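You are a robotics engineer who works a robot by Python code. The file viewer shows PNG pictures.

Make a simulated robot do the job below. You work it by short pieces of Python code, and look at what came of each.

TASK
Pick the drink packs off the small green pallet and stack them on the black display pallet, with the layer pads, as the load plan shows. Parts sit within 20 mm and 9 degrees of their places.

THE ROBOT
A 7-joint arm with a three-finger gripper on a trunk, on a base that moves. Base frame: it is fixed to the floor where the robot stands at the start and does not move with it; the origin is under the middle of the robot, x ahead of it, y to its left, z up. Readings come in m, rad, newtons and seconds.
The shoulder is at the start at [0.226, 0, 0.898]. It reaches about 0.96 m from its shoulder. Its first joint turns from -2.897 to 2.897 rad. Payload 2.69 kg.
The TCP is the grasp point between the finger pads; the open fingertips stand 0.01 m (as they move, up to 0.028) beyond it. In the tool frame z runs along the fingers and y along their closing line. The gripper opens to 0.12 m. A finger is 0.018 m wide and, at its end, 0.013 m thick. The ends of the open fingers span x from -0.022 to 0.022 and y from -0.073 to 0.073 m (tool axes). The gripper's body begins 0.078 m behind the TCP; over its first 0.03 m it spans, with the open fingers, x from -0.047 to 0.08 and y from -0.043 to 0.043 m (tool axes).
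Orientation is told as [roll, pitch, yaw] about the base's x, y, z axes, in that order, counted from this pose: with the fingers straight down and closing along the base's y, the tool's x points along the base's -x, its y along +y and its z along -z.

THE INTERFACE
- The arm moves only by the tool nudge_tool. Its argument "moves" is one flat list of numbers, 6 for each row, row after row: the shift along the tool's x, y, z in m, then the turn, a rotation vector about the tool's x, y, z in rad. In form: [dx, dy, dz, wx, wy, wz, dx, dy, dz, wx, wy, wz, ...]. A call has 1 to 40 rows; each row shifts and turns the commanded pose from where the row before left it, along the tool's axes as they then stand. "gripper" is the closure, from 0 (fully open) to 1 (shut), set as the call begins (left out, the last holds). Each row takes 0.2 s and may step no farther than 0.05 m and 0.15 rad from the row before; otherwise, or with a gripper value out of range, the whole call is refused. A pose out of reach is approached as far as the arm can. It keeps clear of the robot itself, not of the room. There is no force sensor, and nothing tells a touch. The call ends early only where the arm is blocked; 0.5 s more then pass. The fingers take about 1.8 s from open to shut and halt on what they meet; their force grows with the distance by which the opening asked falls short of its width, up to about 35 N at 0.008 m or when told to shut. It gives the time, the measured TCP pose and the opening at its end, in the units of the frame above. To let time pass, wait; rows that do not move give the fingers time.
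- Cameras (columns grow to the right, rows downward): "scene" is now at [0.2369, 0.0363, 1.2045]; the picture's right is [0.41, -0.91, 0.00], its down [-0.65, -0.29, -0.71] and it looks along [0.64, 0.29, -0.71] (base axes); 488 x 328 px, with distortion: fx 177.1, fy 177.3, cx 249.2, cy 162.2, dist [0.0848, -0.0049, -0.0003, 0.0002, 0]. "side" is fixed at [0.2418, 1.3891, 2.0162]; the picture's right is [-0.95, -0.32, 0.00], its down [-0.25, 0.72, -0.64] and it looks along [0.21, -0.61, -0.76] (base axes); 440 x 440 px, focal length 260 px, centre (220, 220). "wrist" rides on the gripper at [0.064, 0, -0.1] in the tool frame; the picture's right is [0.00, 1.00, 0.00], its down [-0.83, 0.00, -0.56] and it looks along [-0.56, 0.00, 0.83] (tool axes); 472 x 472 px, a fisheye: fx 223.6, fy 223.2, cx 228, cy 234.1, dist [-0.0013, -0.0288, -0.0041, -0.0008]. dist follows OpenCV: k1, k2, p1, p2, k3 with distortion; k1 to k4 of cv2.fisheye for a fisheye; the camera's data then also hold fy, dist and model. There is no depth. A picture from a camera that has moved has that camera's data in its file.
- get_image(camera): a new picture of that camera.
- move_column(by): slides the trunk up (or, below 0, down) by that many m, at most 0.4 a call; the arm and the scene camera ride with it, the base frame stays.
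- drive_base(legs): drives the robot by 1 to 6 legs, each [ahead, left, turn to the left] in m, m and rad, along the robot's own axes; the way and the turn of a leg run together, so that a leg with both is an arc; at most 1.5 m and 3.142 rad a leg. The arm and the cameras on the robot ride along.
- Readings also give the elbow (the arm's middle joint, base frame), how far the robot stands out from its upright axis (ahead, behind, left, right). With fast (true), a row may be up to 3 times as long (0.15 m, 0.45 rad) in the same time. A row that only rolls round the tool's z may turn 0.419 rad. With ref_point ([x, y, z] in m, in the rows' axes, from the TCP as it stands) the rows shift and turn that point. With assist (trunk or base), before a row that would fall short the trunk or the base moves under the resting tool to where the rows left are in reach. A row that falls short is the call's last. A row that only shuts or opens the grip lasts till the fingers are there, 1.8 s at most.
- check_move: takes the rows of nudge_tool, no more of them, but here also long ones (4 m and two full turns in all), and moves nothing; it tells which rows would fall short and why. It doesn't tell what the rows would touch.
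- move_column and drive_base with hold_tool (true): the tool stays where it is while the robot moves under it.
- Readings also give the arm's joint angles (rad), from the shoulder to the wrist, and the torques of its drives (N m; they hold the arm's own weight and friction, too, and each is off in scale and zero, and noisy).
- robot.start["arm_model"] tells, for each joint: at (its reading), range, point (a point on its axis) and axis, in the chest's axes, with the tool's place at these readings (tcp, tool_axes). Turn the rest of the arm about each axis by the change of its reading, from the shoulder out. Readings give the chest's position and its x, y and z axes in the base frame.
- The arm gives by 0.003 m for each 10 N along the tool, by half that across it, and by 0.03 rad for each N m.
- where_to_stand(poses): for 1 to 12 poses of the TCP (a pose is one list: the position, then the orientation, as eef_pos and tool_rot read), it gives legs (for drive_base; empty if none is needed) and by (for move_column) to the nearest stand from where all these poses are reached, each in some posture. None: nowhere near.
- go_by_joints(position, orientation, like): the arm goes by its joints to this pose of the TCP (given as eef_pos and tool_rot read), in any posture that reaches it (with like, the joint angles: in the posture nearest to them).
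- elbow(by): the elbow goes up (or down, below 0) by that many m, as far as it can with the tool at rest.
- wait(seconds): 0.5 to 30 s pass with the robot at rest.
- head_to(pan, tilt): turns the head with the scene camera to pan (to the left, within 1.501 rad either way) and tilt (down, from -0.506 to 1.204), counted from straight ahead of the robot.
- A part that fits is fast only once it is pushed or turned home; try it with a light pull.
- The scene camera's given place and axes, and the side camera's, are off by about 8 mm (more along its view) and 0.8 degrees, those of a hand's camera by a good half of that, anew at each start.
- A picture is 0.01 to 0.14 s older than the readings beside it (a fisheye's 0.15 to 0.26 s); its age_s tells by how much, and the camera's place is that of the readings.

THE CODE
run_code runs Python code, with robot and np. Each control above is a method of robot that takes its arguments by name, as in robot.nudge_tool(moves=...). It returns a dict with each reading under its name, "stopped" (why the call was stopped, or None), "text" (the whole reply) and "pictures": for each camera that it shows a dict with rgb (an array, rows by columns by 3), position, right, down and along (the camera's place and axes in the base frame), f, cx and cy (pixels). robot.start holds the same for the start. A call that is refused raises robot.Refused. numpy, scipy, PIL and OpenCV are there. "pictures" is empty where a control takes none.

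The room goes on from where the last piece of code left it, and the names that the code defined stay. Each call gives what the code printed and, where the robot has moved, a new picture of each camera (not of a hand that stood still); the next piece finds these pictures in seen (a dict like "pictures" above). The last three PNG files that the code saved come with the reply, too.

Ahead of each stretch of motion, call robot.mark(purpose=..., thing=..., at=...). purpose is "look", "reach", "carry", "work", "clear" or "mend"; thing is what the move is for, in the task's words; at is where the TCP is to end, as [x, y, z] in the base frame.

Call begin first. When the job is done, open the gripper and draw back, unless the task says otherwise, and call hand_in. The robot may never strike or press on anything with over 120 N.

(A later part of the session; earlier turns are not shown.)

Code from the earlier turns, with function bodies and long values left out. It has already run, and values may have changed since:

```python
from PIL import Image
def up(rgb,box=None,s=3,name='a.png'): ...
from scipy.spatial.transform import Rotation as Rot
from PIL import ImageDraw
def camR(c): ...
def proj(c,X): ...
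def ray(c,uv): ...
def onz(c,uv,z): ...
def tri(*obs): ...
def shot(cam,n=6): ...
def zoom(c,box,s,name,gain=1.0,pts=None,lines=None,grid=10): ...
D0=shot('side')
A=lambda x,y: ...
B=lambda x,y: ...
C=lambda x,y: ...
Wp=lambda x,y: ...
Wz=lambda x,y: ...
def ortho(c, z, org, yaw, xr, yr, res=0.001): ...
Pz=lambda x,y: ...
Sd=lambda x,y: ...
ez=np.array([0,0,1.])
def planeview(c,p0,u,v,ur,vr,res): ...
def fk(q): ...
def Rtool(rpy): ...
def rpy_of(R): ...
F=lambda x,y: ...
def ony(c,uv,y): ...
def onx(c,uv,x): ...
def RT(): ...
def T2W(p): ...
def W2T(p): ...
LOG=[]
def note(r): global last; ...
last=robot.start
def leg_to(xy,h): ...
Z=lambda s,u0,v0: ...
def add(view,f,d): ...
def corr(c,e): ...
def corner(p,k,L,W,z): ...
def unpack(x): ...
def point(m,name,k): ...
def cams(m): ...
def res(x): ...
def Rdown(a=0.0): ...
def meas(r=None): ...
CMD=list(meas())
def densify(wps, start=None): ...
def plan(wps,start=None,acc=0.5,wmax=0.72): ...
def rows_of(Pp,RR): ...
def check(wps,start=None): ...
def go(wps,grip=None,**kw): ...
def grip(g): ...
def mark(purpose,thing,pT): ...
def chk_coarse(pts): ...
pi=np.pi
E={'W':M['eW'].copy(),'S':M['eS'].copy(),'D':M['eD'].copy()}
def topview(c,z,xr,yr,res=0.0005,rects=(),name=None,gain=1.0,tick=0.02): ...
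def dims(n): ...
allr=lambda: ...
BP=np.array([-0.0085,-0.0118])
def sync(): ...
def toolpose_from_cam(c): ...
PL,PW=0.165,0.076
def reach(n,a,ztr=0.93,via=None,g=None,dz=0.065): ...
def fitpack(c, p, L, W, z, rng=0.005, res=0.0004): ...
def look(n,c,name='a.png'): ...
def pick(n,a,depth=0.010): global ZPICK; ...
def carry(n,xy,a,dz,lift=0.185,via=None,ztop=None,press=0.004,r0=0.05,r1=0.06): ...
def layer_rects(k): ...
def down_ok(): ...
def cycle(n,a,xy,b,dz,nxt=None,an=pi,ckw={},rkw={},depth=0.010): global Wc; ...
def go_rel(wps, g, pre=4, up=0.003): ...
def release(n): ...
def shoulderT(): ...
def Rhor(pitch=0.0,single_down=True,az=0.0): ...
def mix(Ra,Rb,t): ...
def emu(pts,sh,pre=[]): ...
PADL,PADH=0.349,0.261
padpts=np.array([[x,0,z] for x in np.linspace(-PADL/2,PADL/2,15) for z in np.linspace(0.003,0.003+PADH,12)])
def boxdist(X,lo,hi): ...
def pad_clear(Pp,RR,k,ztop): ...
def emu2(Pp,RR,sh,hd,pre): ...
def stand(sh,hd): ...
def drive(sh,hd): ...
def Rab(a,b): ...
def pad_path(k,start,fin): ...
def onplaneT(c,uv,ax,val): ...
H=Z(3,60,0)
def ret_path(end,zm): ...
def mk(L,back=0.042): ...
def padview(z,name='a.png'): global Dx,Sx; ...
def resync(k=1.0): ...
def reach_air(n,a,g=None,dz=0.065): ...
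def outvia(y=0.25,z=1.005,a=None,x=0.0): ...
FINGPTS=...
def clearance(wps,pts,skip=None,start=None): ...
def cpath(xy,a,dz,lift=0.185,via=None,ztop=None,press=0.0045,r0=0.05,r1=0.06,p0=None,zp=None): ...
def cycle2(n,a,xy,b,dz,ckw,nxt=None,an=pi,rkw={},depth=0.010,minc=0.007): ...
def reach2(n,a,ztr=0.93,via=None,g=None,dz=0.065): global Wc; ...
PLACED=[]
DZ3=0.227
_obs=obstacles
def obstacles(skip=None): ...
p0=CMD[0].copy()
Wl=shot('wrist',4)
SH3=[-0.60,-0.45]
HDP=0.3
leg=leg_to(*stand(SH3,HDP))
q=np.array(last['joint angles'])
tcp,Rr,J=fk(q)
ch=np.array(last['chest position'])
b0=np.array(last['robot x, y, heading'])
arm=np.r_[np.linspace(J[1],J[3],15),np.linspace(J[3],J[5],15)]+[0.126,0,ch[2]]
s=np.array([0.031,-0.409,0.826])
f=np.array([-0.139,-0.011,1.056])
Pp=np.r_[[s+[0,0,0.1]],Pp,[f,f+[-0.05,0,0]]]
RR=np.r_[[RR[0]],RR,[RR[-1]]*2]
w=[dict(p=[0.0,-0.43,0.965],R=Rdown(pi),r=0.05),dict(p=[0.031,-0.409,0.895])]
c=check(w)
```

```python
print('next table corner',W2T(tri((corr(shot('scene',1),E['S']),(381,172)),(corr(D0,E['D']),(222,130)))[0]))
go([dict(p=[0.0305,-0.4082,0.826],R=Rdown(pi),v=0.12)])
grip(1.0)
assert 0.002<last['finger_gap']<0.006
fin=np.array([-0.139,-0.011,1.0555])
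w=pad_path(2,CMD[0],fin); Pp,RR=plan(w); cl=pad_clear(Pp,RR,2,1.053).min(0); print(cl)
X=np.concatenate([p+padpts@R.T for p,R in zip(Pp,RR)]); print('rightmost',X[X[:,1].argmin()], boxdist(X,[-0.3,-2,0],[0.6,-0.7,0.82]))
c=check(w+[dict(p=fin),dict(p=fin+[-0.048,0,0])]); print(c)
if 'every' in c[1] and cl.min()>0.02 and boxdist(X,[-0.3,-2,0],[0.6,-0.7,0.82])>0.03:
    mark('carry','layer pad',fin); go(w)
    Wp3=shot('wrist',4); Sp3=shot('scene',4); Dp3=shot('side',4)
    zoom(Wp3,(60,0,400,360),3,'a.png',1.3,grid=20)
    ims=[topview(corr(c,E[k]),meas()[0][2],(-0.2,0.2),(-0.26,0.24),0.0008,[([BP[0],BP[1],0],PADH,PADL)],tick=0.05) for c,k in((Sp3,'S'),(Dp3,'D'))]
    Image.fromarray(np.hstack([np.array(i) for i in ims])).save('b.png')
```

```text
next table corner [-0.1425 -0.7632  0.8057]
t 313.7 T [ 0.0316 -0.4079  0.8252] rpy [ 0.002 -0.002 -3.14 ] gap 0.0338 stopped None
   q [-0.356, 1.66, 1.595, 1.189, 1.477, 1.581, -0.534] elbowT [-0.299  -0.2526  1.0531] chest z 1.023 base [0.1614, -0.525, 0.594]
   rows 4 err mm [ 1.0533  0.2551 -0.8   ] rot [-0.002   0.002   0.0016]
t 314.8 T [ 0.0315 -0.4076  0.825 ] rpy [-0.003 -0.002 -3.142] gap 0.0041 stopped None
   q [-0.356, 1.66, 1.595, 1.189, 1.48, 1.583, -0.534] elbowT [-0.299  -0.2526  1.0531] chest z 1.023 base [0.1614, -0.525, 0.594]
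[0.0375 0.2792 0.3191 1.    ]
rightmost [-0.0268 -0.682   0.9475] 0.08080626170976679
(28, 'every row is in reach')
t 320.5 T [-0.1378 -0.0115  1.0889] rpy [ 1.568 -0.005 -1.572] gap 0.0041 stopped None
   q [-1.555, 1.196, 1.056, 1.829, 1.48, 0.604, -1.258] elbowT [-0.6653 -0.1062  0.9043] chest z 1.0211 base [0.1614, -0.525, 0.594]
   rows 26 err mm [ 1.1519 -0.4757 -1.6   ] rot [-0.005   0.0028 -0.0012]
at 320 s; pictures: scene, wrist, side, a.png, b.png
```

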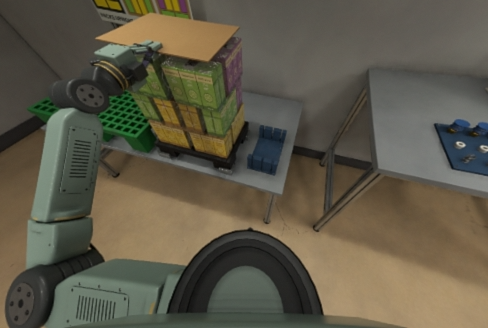

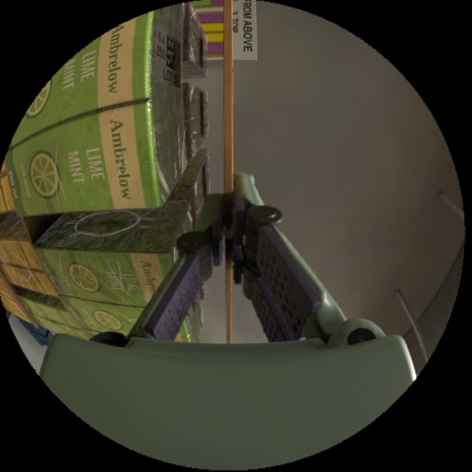

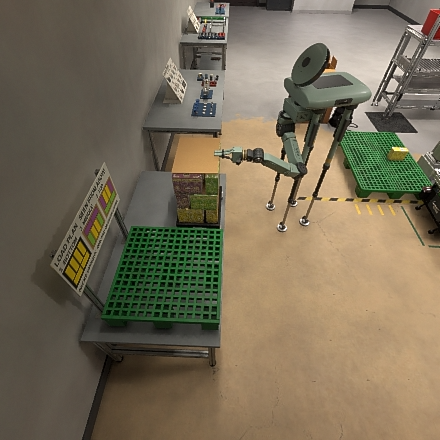

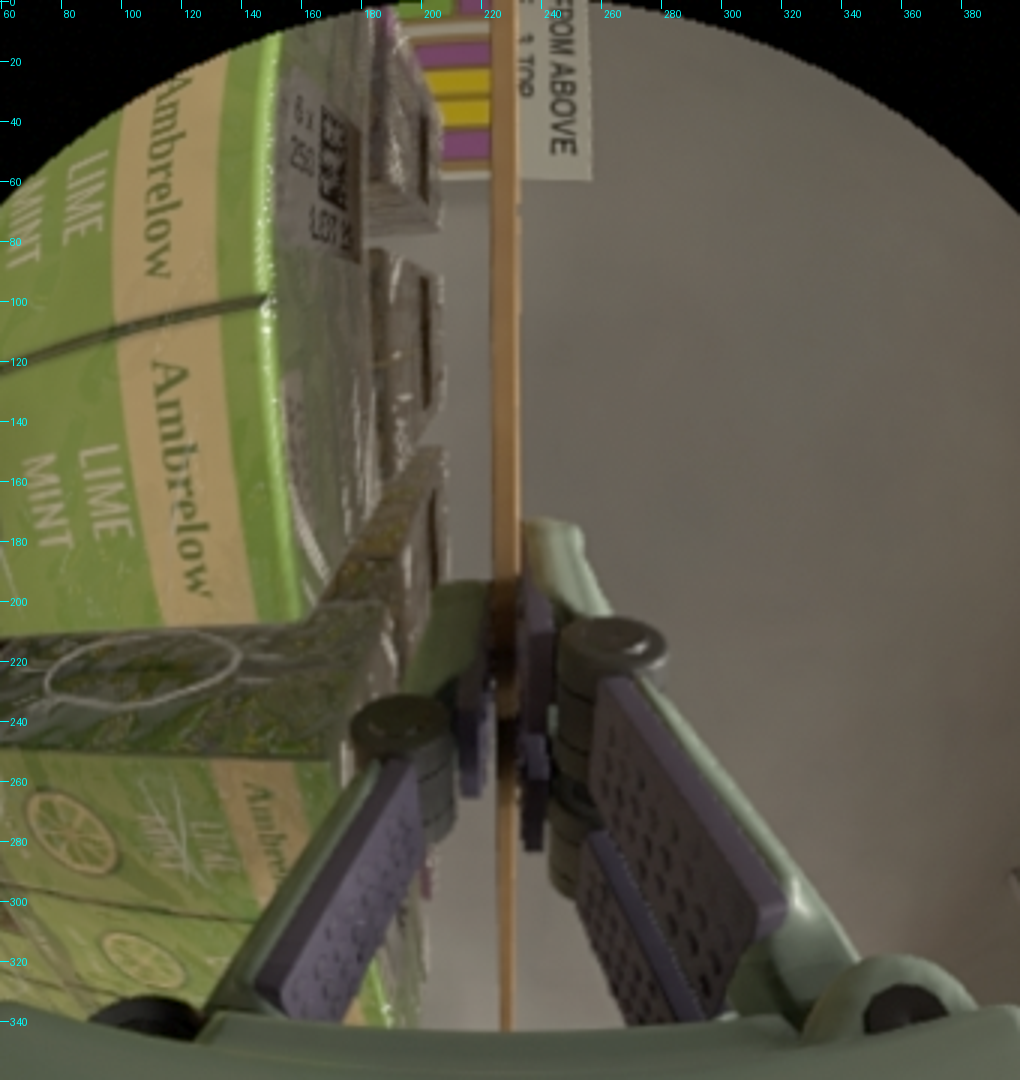

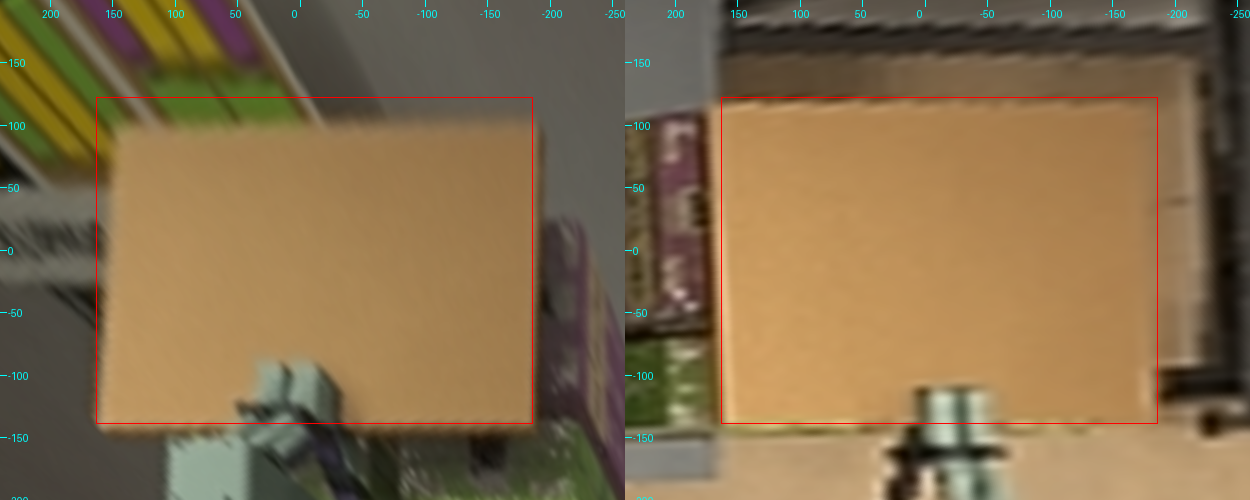

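```python
c=corr(Wp3,E['W'])
q=onplaneT(c,[H(303,620),H(5,638),H(338,760),H(30,751),H(268,297)],0,-0.1425); print(q)
gy=q[:4,1].mean(); e=meas()[0]-CMD[0]; print('gap centre',gy,'tcp',meas()[0])
assert abs(gy+0.011)<0.004
go([dict(p=[fin[0]-0.0005,gy-0.5*e[1],1.056],R=Rab(90,90),v=0.06)])
print(last['joint torques'],LOG[-2]['joint torques'])
Wp4=shot('wrist',4); zoom(Wp4,(60,0,400,360),2.5,'a.png',1.3,grid=20)
p0=CMD[0].copy()
for w in ([dict(p=p0+[-0.07,0,0],v=0.15,r=0.02),dict(p=p0+[-0.15,0.0,0.03])],[dict(p=p0+[-0.06,0,0],v=0.15,r=0.02),dict(p=p0+[-0.16,-0.03,0.03],R=Rab(85,65))],[dict(p=p0+[-0.06,0,0],v=0.15,r=0.015),dict(p=p0+[-0.17,-0.06,0.0],R=Rab(80,45))]):
    print(check(w))
```

```text
[[-0.1425  0.0029  1.0549]
 [-0.1425  0.0022  0.9867]
 [-0.1425 -0.0264  1.0568]
 [-0.1425 -0.0268  0.9805]
 [-0.1425  0.0554  1.055 ]]
gap centre -0.012054382214143154 tcp [-0.1378 -0.0115  1.0889]
t 321.6 T [-0.1377 -0.0119  1.0589] rpy [ 1.577  0.    -1.573] gap 0.0041 stopped None
   q [-1.573, 1.124, 1.087, 1.843, 1.484, 0.586, -1.192] elbowT [-0.6693 -0.1195  0.8813] chest z 1.0214 base [0.1615, -0.5249, 0.594]
   rows 4 err mm [ 1.8203 -0.1299  2.9   ] rot [-0.     -0.0062 -0.0022]
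[-0.16, 13.71, -6.29, 2.49, -0.09, 0.23, -0.02] [0.23, 17.14, -11.23, 2.66, -0.4, -1.66, 0.02]
(6, 'every row is in reach')
(7, 'every row is in reach')
(10, 'every row is in reach')
at 322 s; pictures: scene, wrist, side, a.png
```

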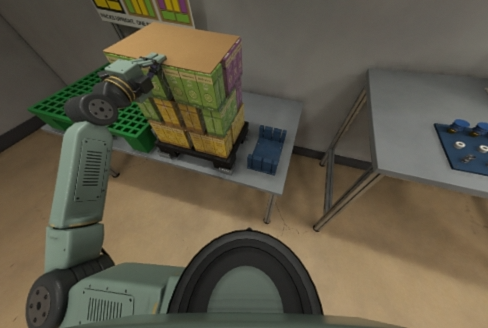

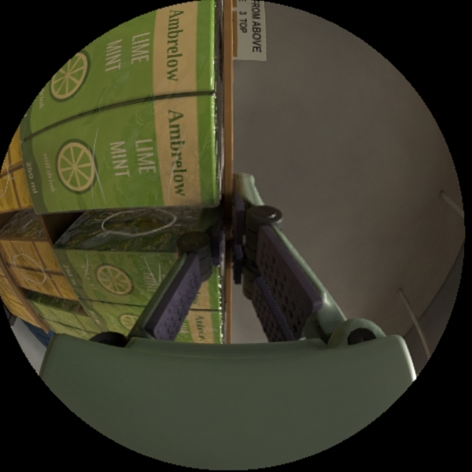

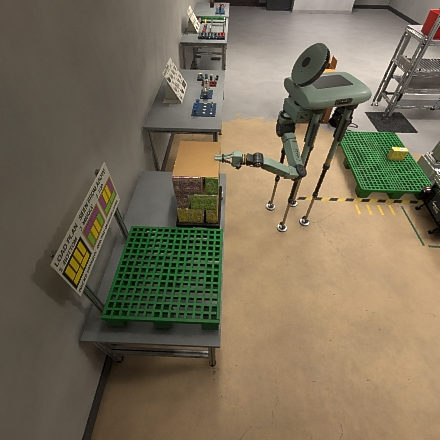

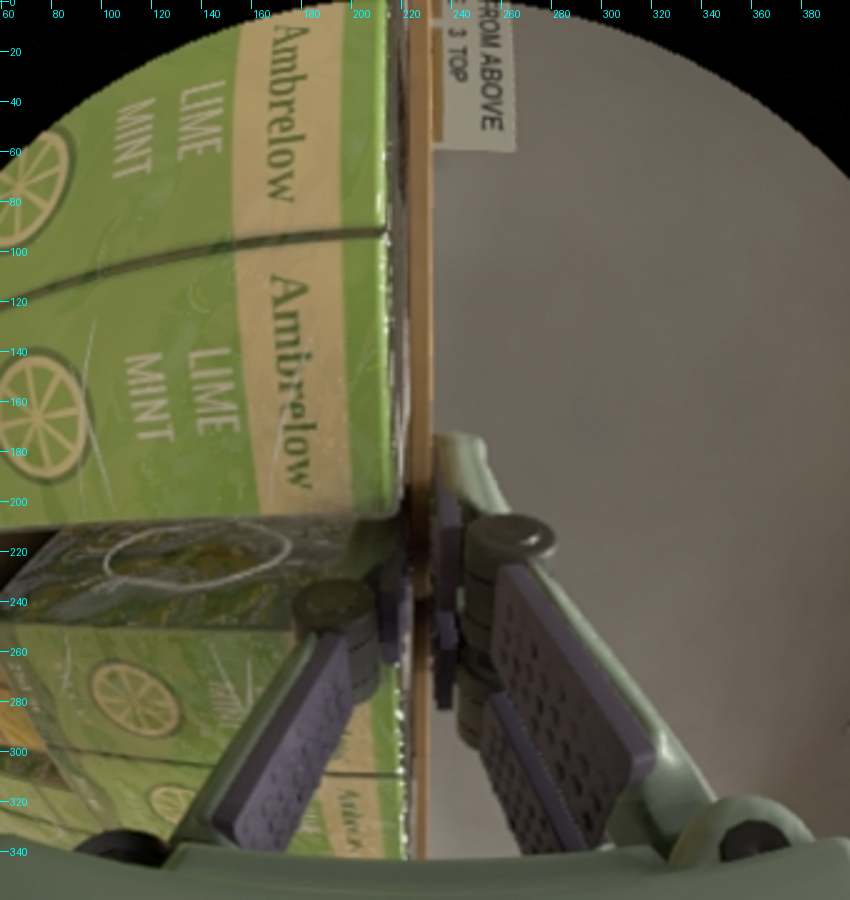

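```python
w=[dict(p=p0+[-0.07,0,0],v=0.15,r=0.02),dict(p=p0+[-0.17,-0.02,0.04],R=Rab(88,72))]
c=check(w); print(c)
if 'every' in c[1]:
    mark('clear','layer pad',w[-1]['p']); grip(0.75); go(w,grip=0.0)
    Wf=shot('wrist',6); Sx=shot('scene',6); Dx=shot('side',6)
    ims=[topview(corr(c,E[k]),1.058,(-0.2,0.2),(-0.26,0.24),0.0008,[([BP[0],BP[1],0],PADH,PADL)],tick=0.05) for c,k in((Sx,'S'),(Dx,'D'))]
    Image.fromarray(np.hstack([np.array(i) for i in ims])).save('a.png')
    zoom(Sx,(20,0,320,200),4.5,'b.png',1.3,grid=0)
    Image.fromarray(Wf['rgb']).rotate(90).resize((1100,1100),Image.BICUBIC).save('c.png')
```

```text
(7, 'every row is in reach')
t 322.5 T [-0.1377 -0.0119  1.0543] rpy [ 1.57  -0.005 -1.57 ] gap 0.0301 stopped None
   q [-1.574, 1.124, 1.093, 1.843, 1.489, 0.59, -1.196] elbowT [-0.6703 -0.1192  0.8778] chest z 1.0211 base [0.1614, -0.525, 0.594]
t 324.4 T [-0.307  -0.0322  1.0953] rpy [ 1.258  0.001 -1.606] gap 0.1199 stopped None
   q [-1.911, 1.302, 0.951, 1.988, 1.204, 1.035, -1.251] elbowT [-0.7916 -0.14    0.9439] chest z 1.0211 base [0.1615, -0.525, 0.594]
   rows 7 err mm [ 2.4698 -0.3882 -0.7   ] rot [ 0.001  -0.0014 -0.0003]
at 324 s; pictures: scene, wrist, side, a.png, b.png, c.png
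```

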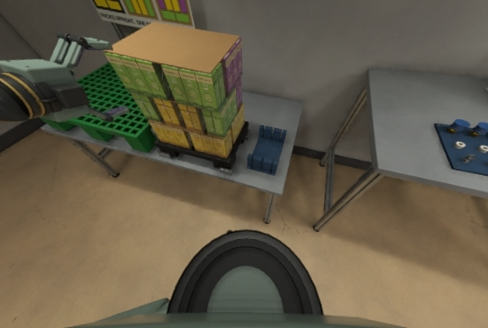

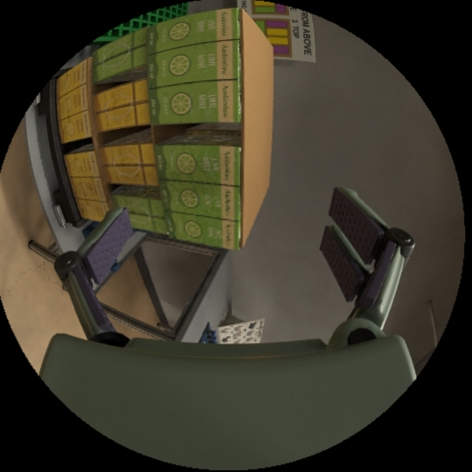

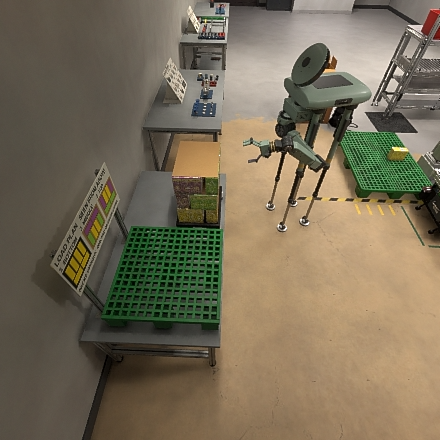

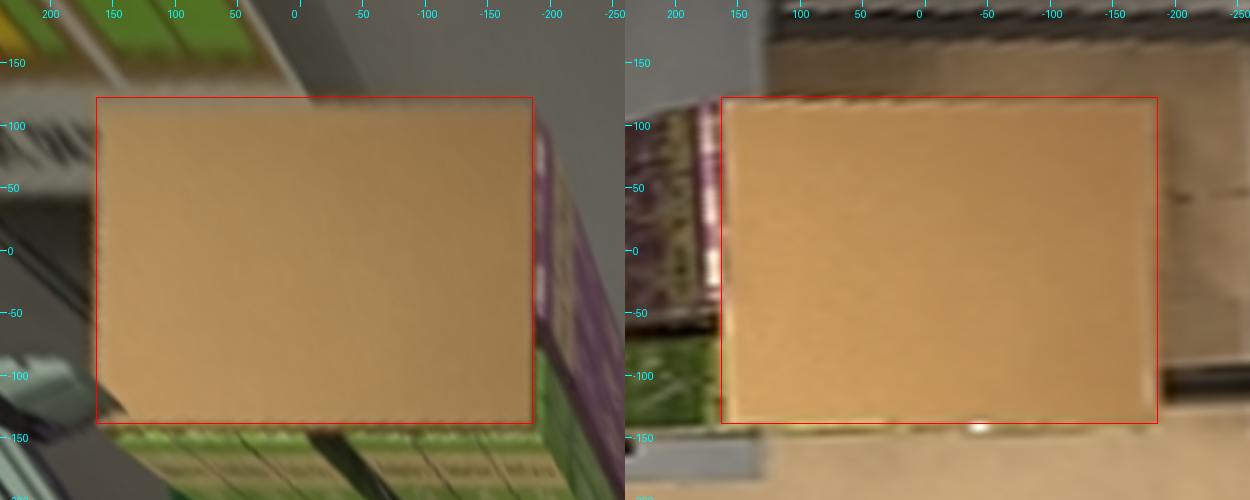

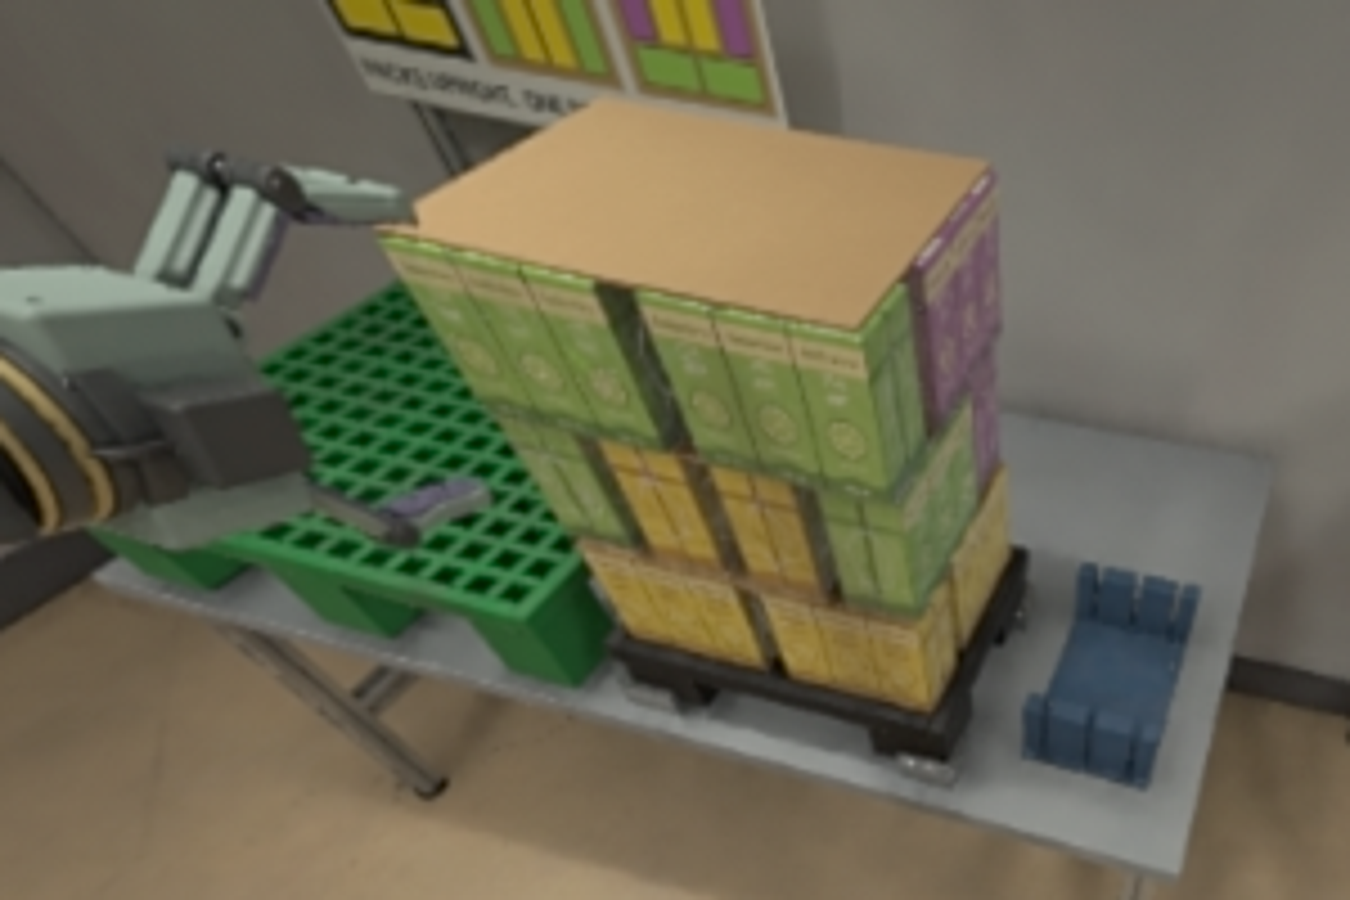

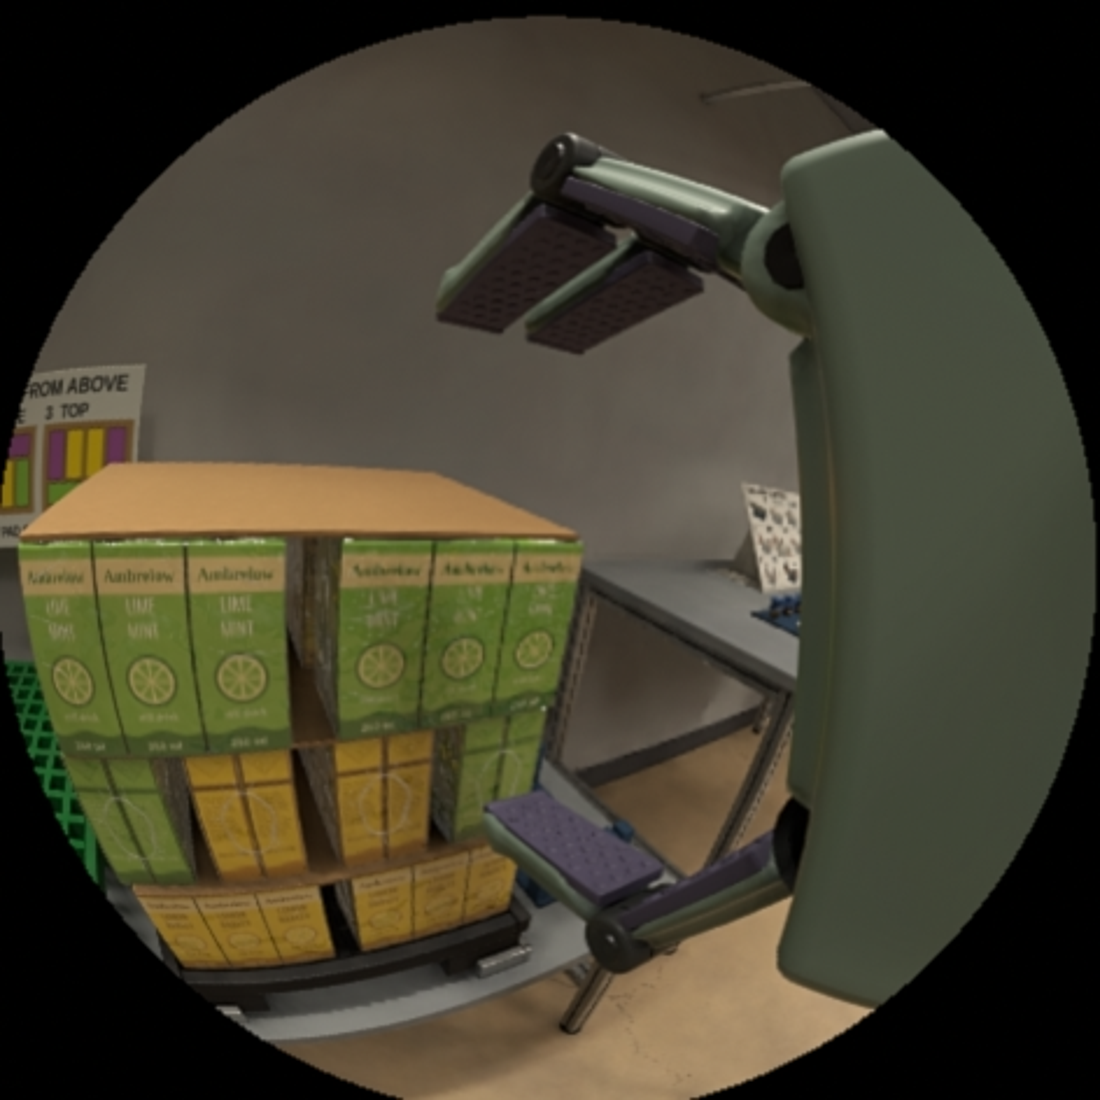

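```python
def face(c,org,u,ur,boxes):
    a=planeview(c,T2W(org),RT()@np.array(u,float),-ez,ur,(-1.08,-0.62),0.0007); im=Image.fromarray((255*(a/255.)**(1/1.3)).astype(np.uint8)); d=ImageDraw.Draw(im)
    for a0,a1,z0,z1 in boxes: d.rectangle([(a0-ur[0])/.0007,(1.08-z1)/.0007,(a1-ur[0])/.0007,(1.08-z0)/.0007],outline='red')
    return np.array(im)
zz=[(0.654,0.785),(0.789,0.92),(0.924,1.054)]
fb=[(y-PL/2,y+PL/2)+zz[k] for k in(0,2) for y in(-.09,.09)]+[(y-PW/2,y+PW/2)+zz[1] for y in(-.135,-.045,.045,.135)]+[(-.2,.2,0.63,0.654)]
sb=[(-(x+l/2),-(x-l/2))+zz[k] for k in range(3) for x,l in (((0.045,PL),(-0.09,PW)) if k!=1 else ((-0.045,PL),(0.09,PW)))]
a=face(corr(Wf,E['W']),[-0.138,BP[1],0],[0,-1,0],(-0.23,0.23),fb); b=face(corr(Sx,E['S']),[-0.138,BP[1],0],[0,-1,0],(-0.23,0.23),fb)
c=face(corr(Dx,E['D']),[BP[0],0.168,0],[-1,0,0],(-0.17,0.17),sb)
Image.fromarray(np.hstack([a,b,c])).save('a.png')
```

```text
at 324 s; pictures: a.png
```

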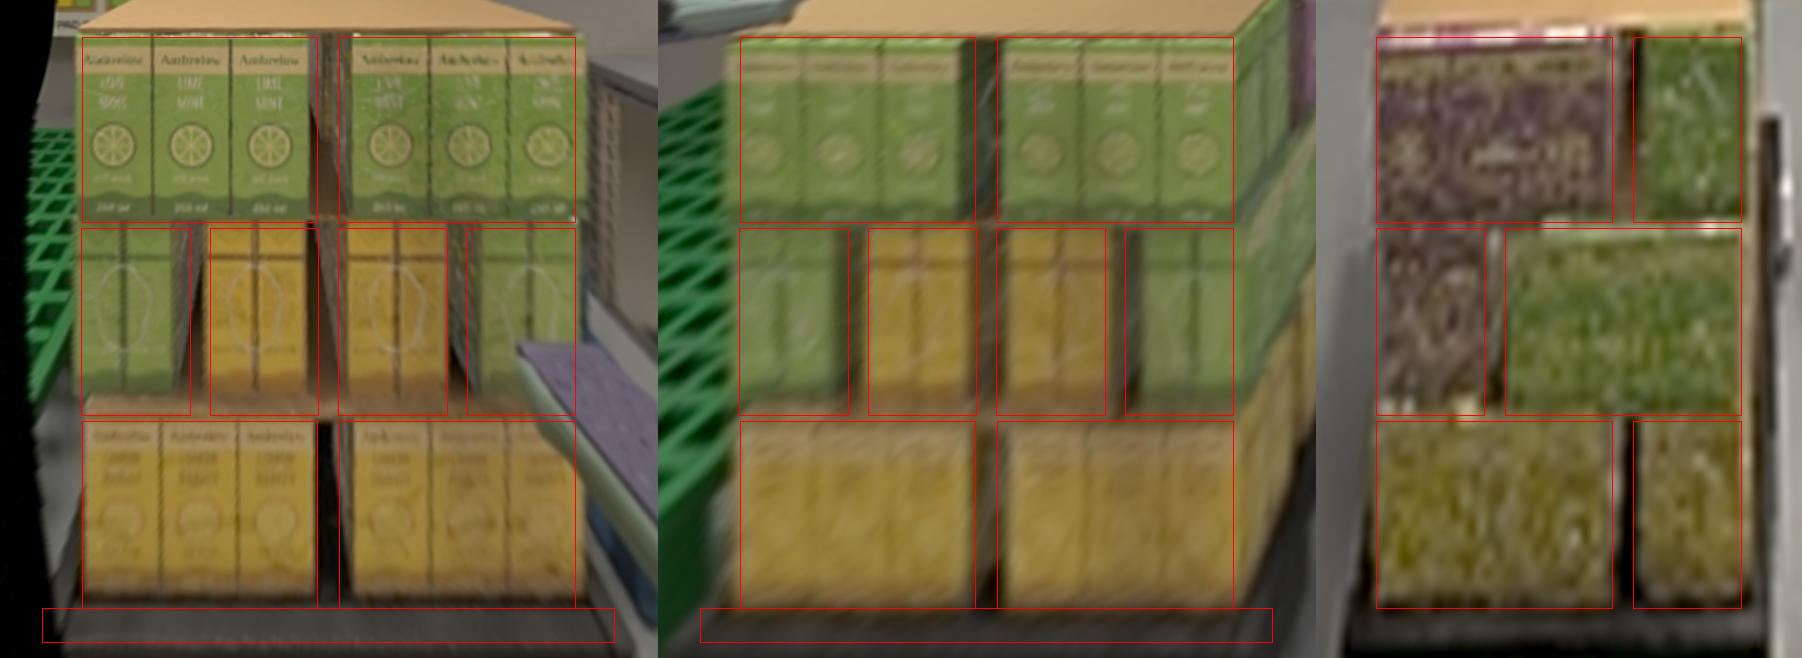

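Request:
hand_in()

```text
Handed in.
```

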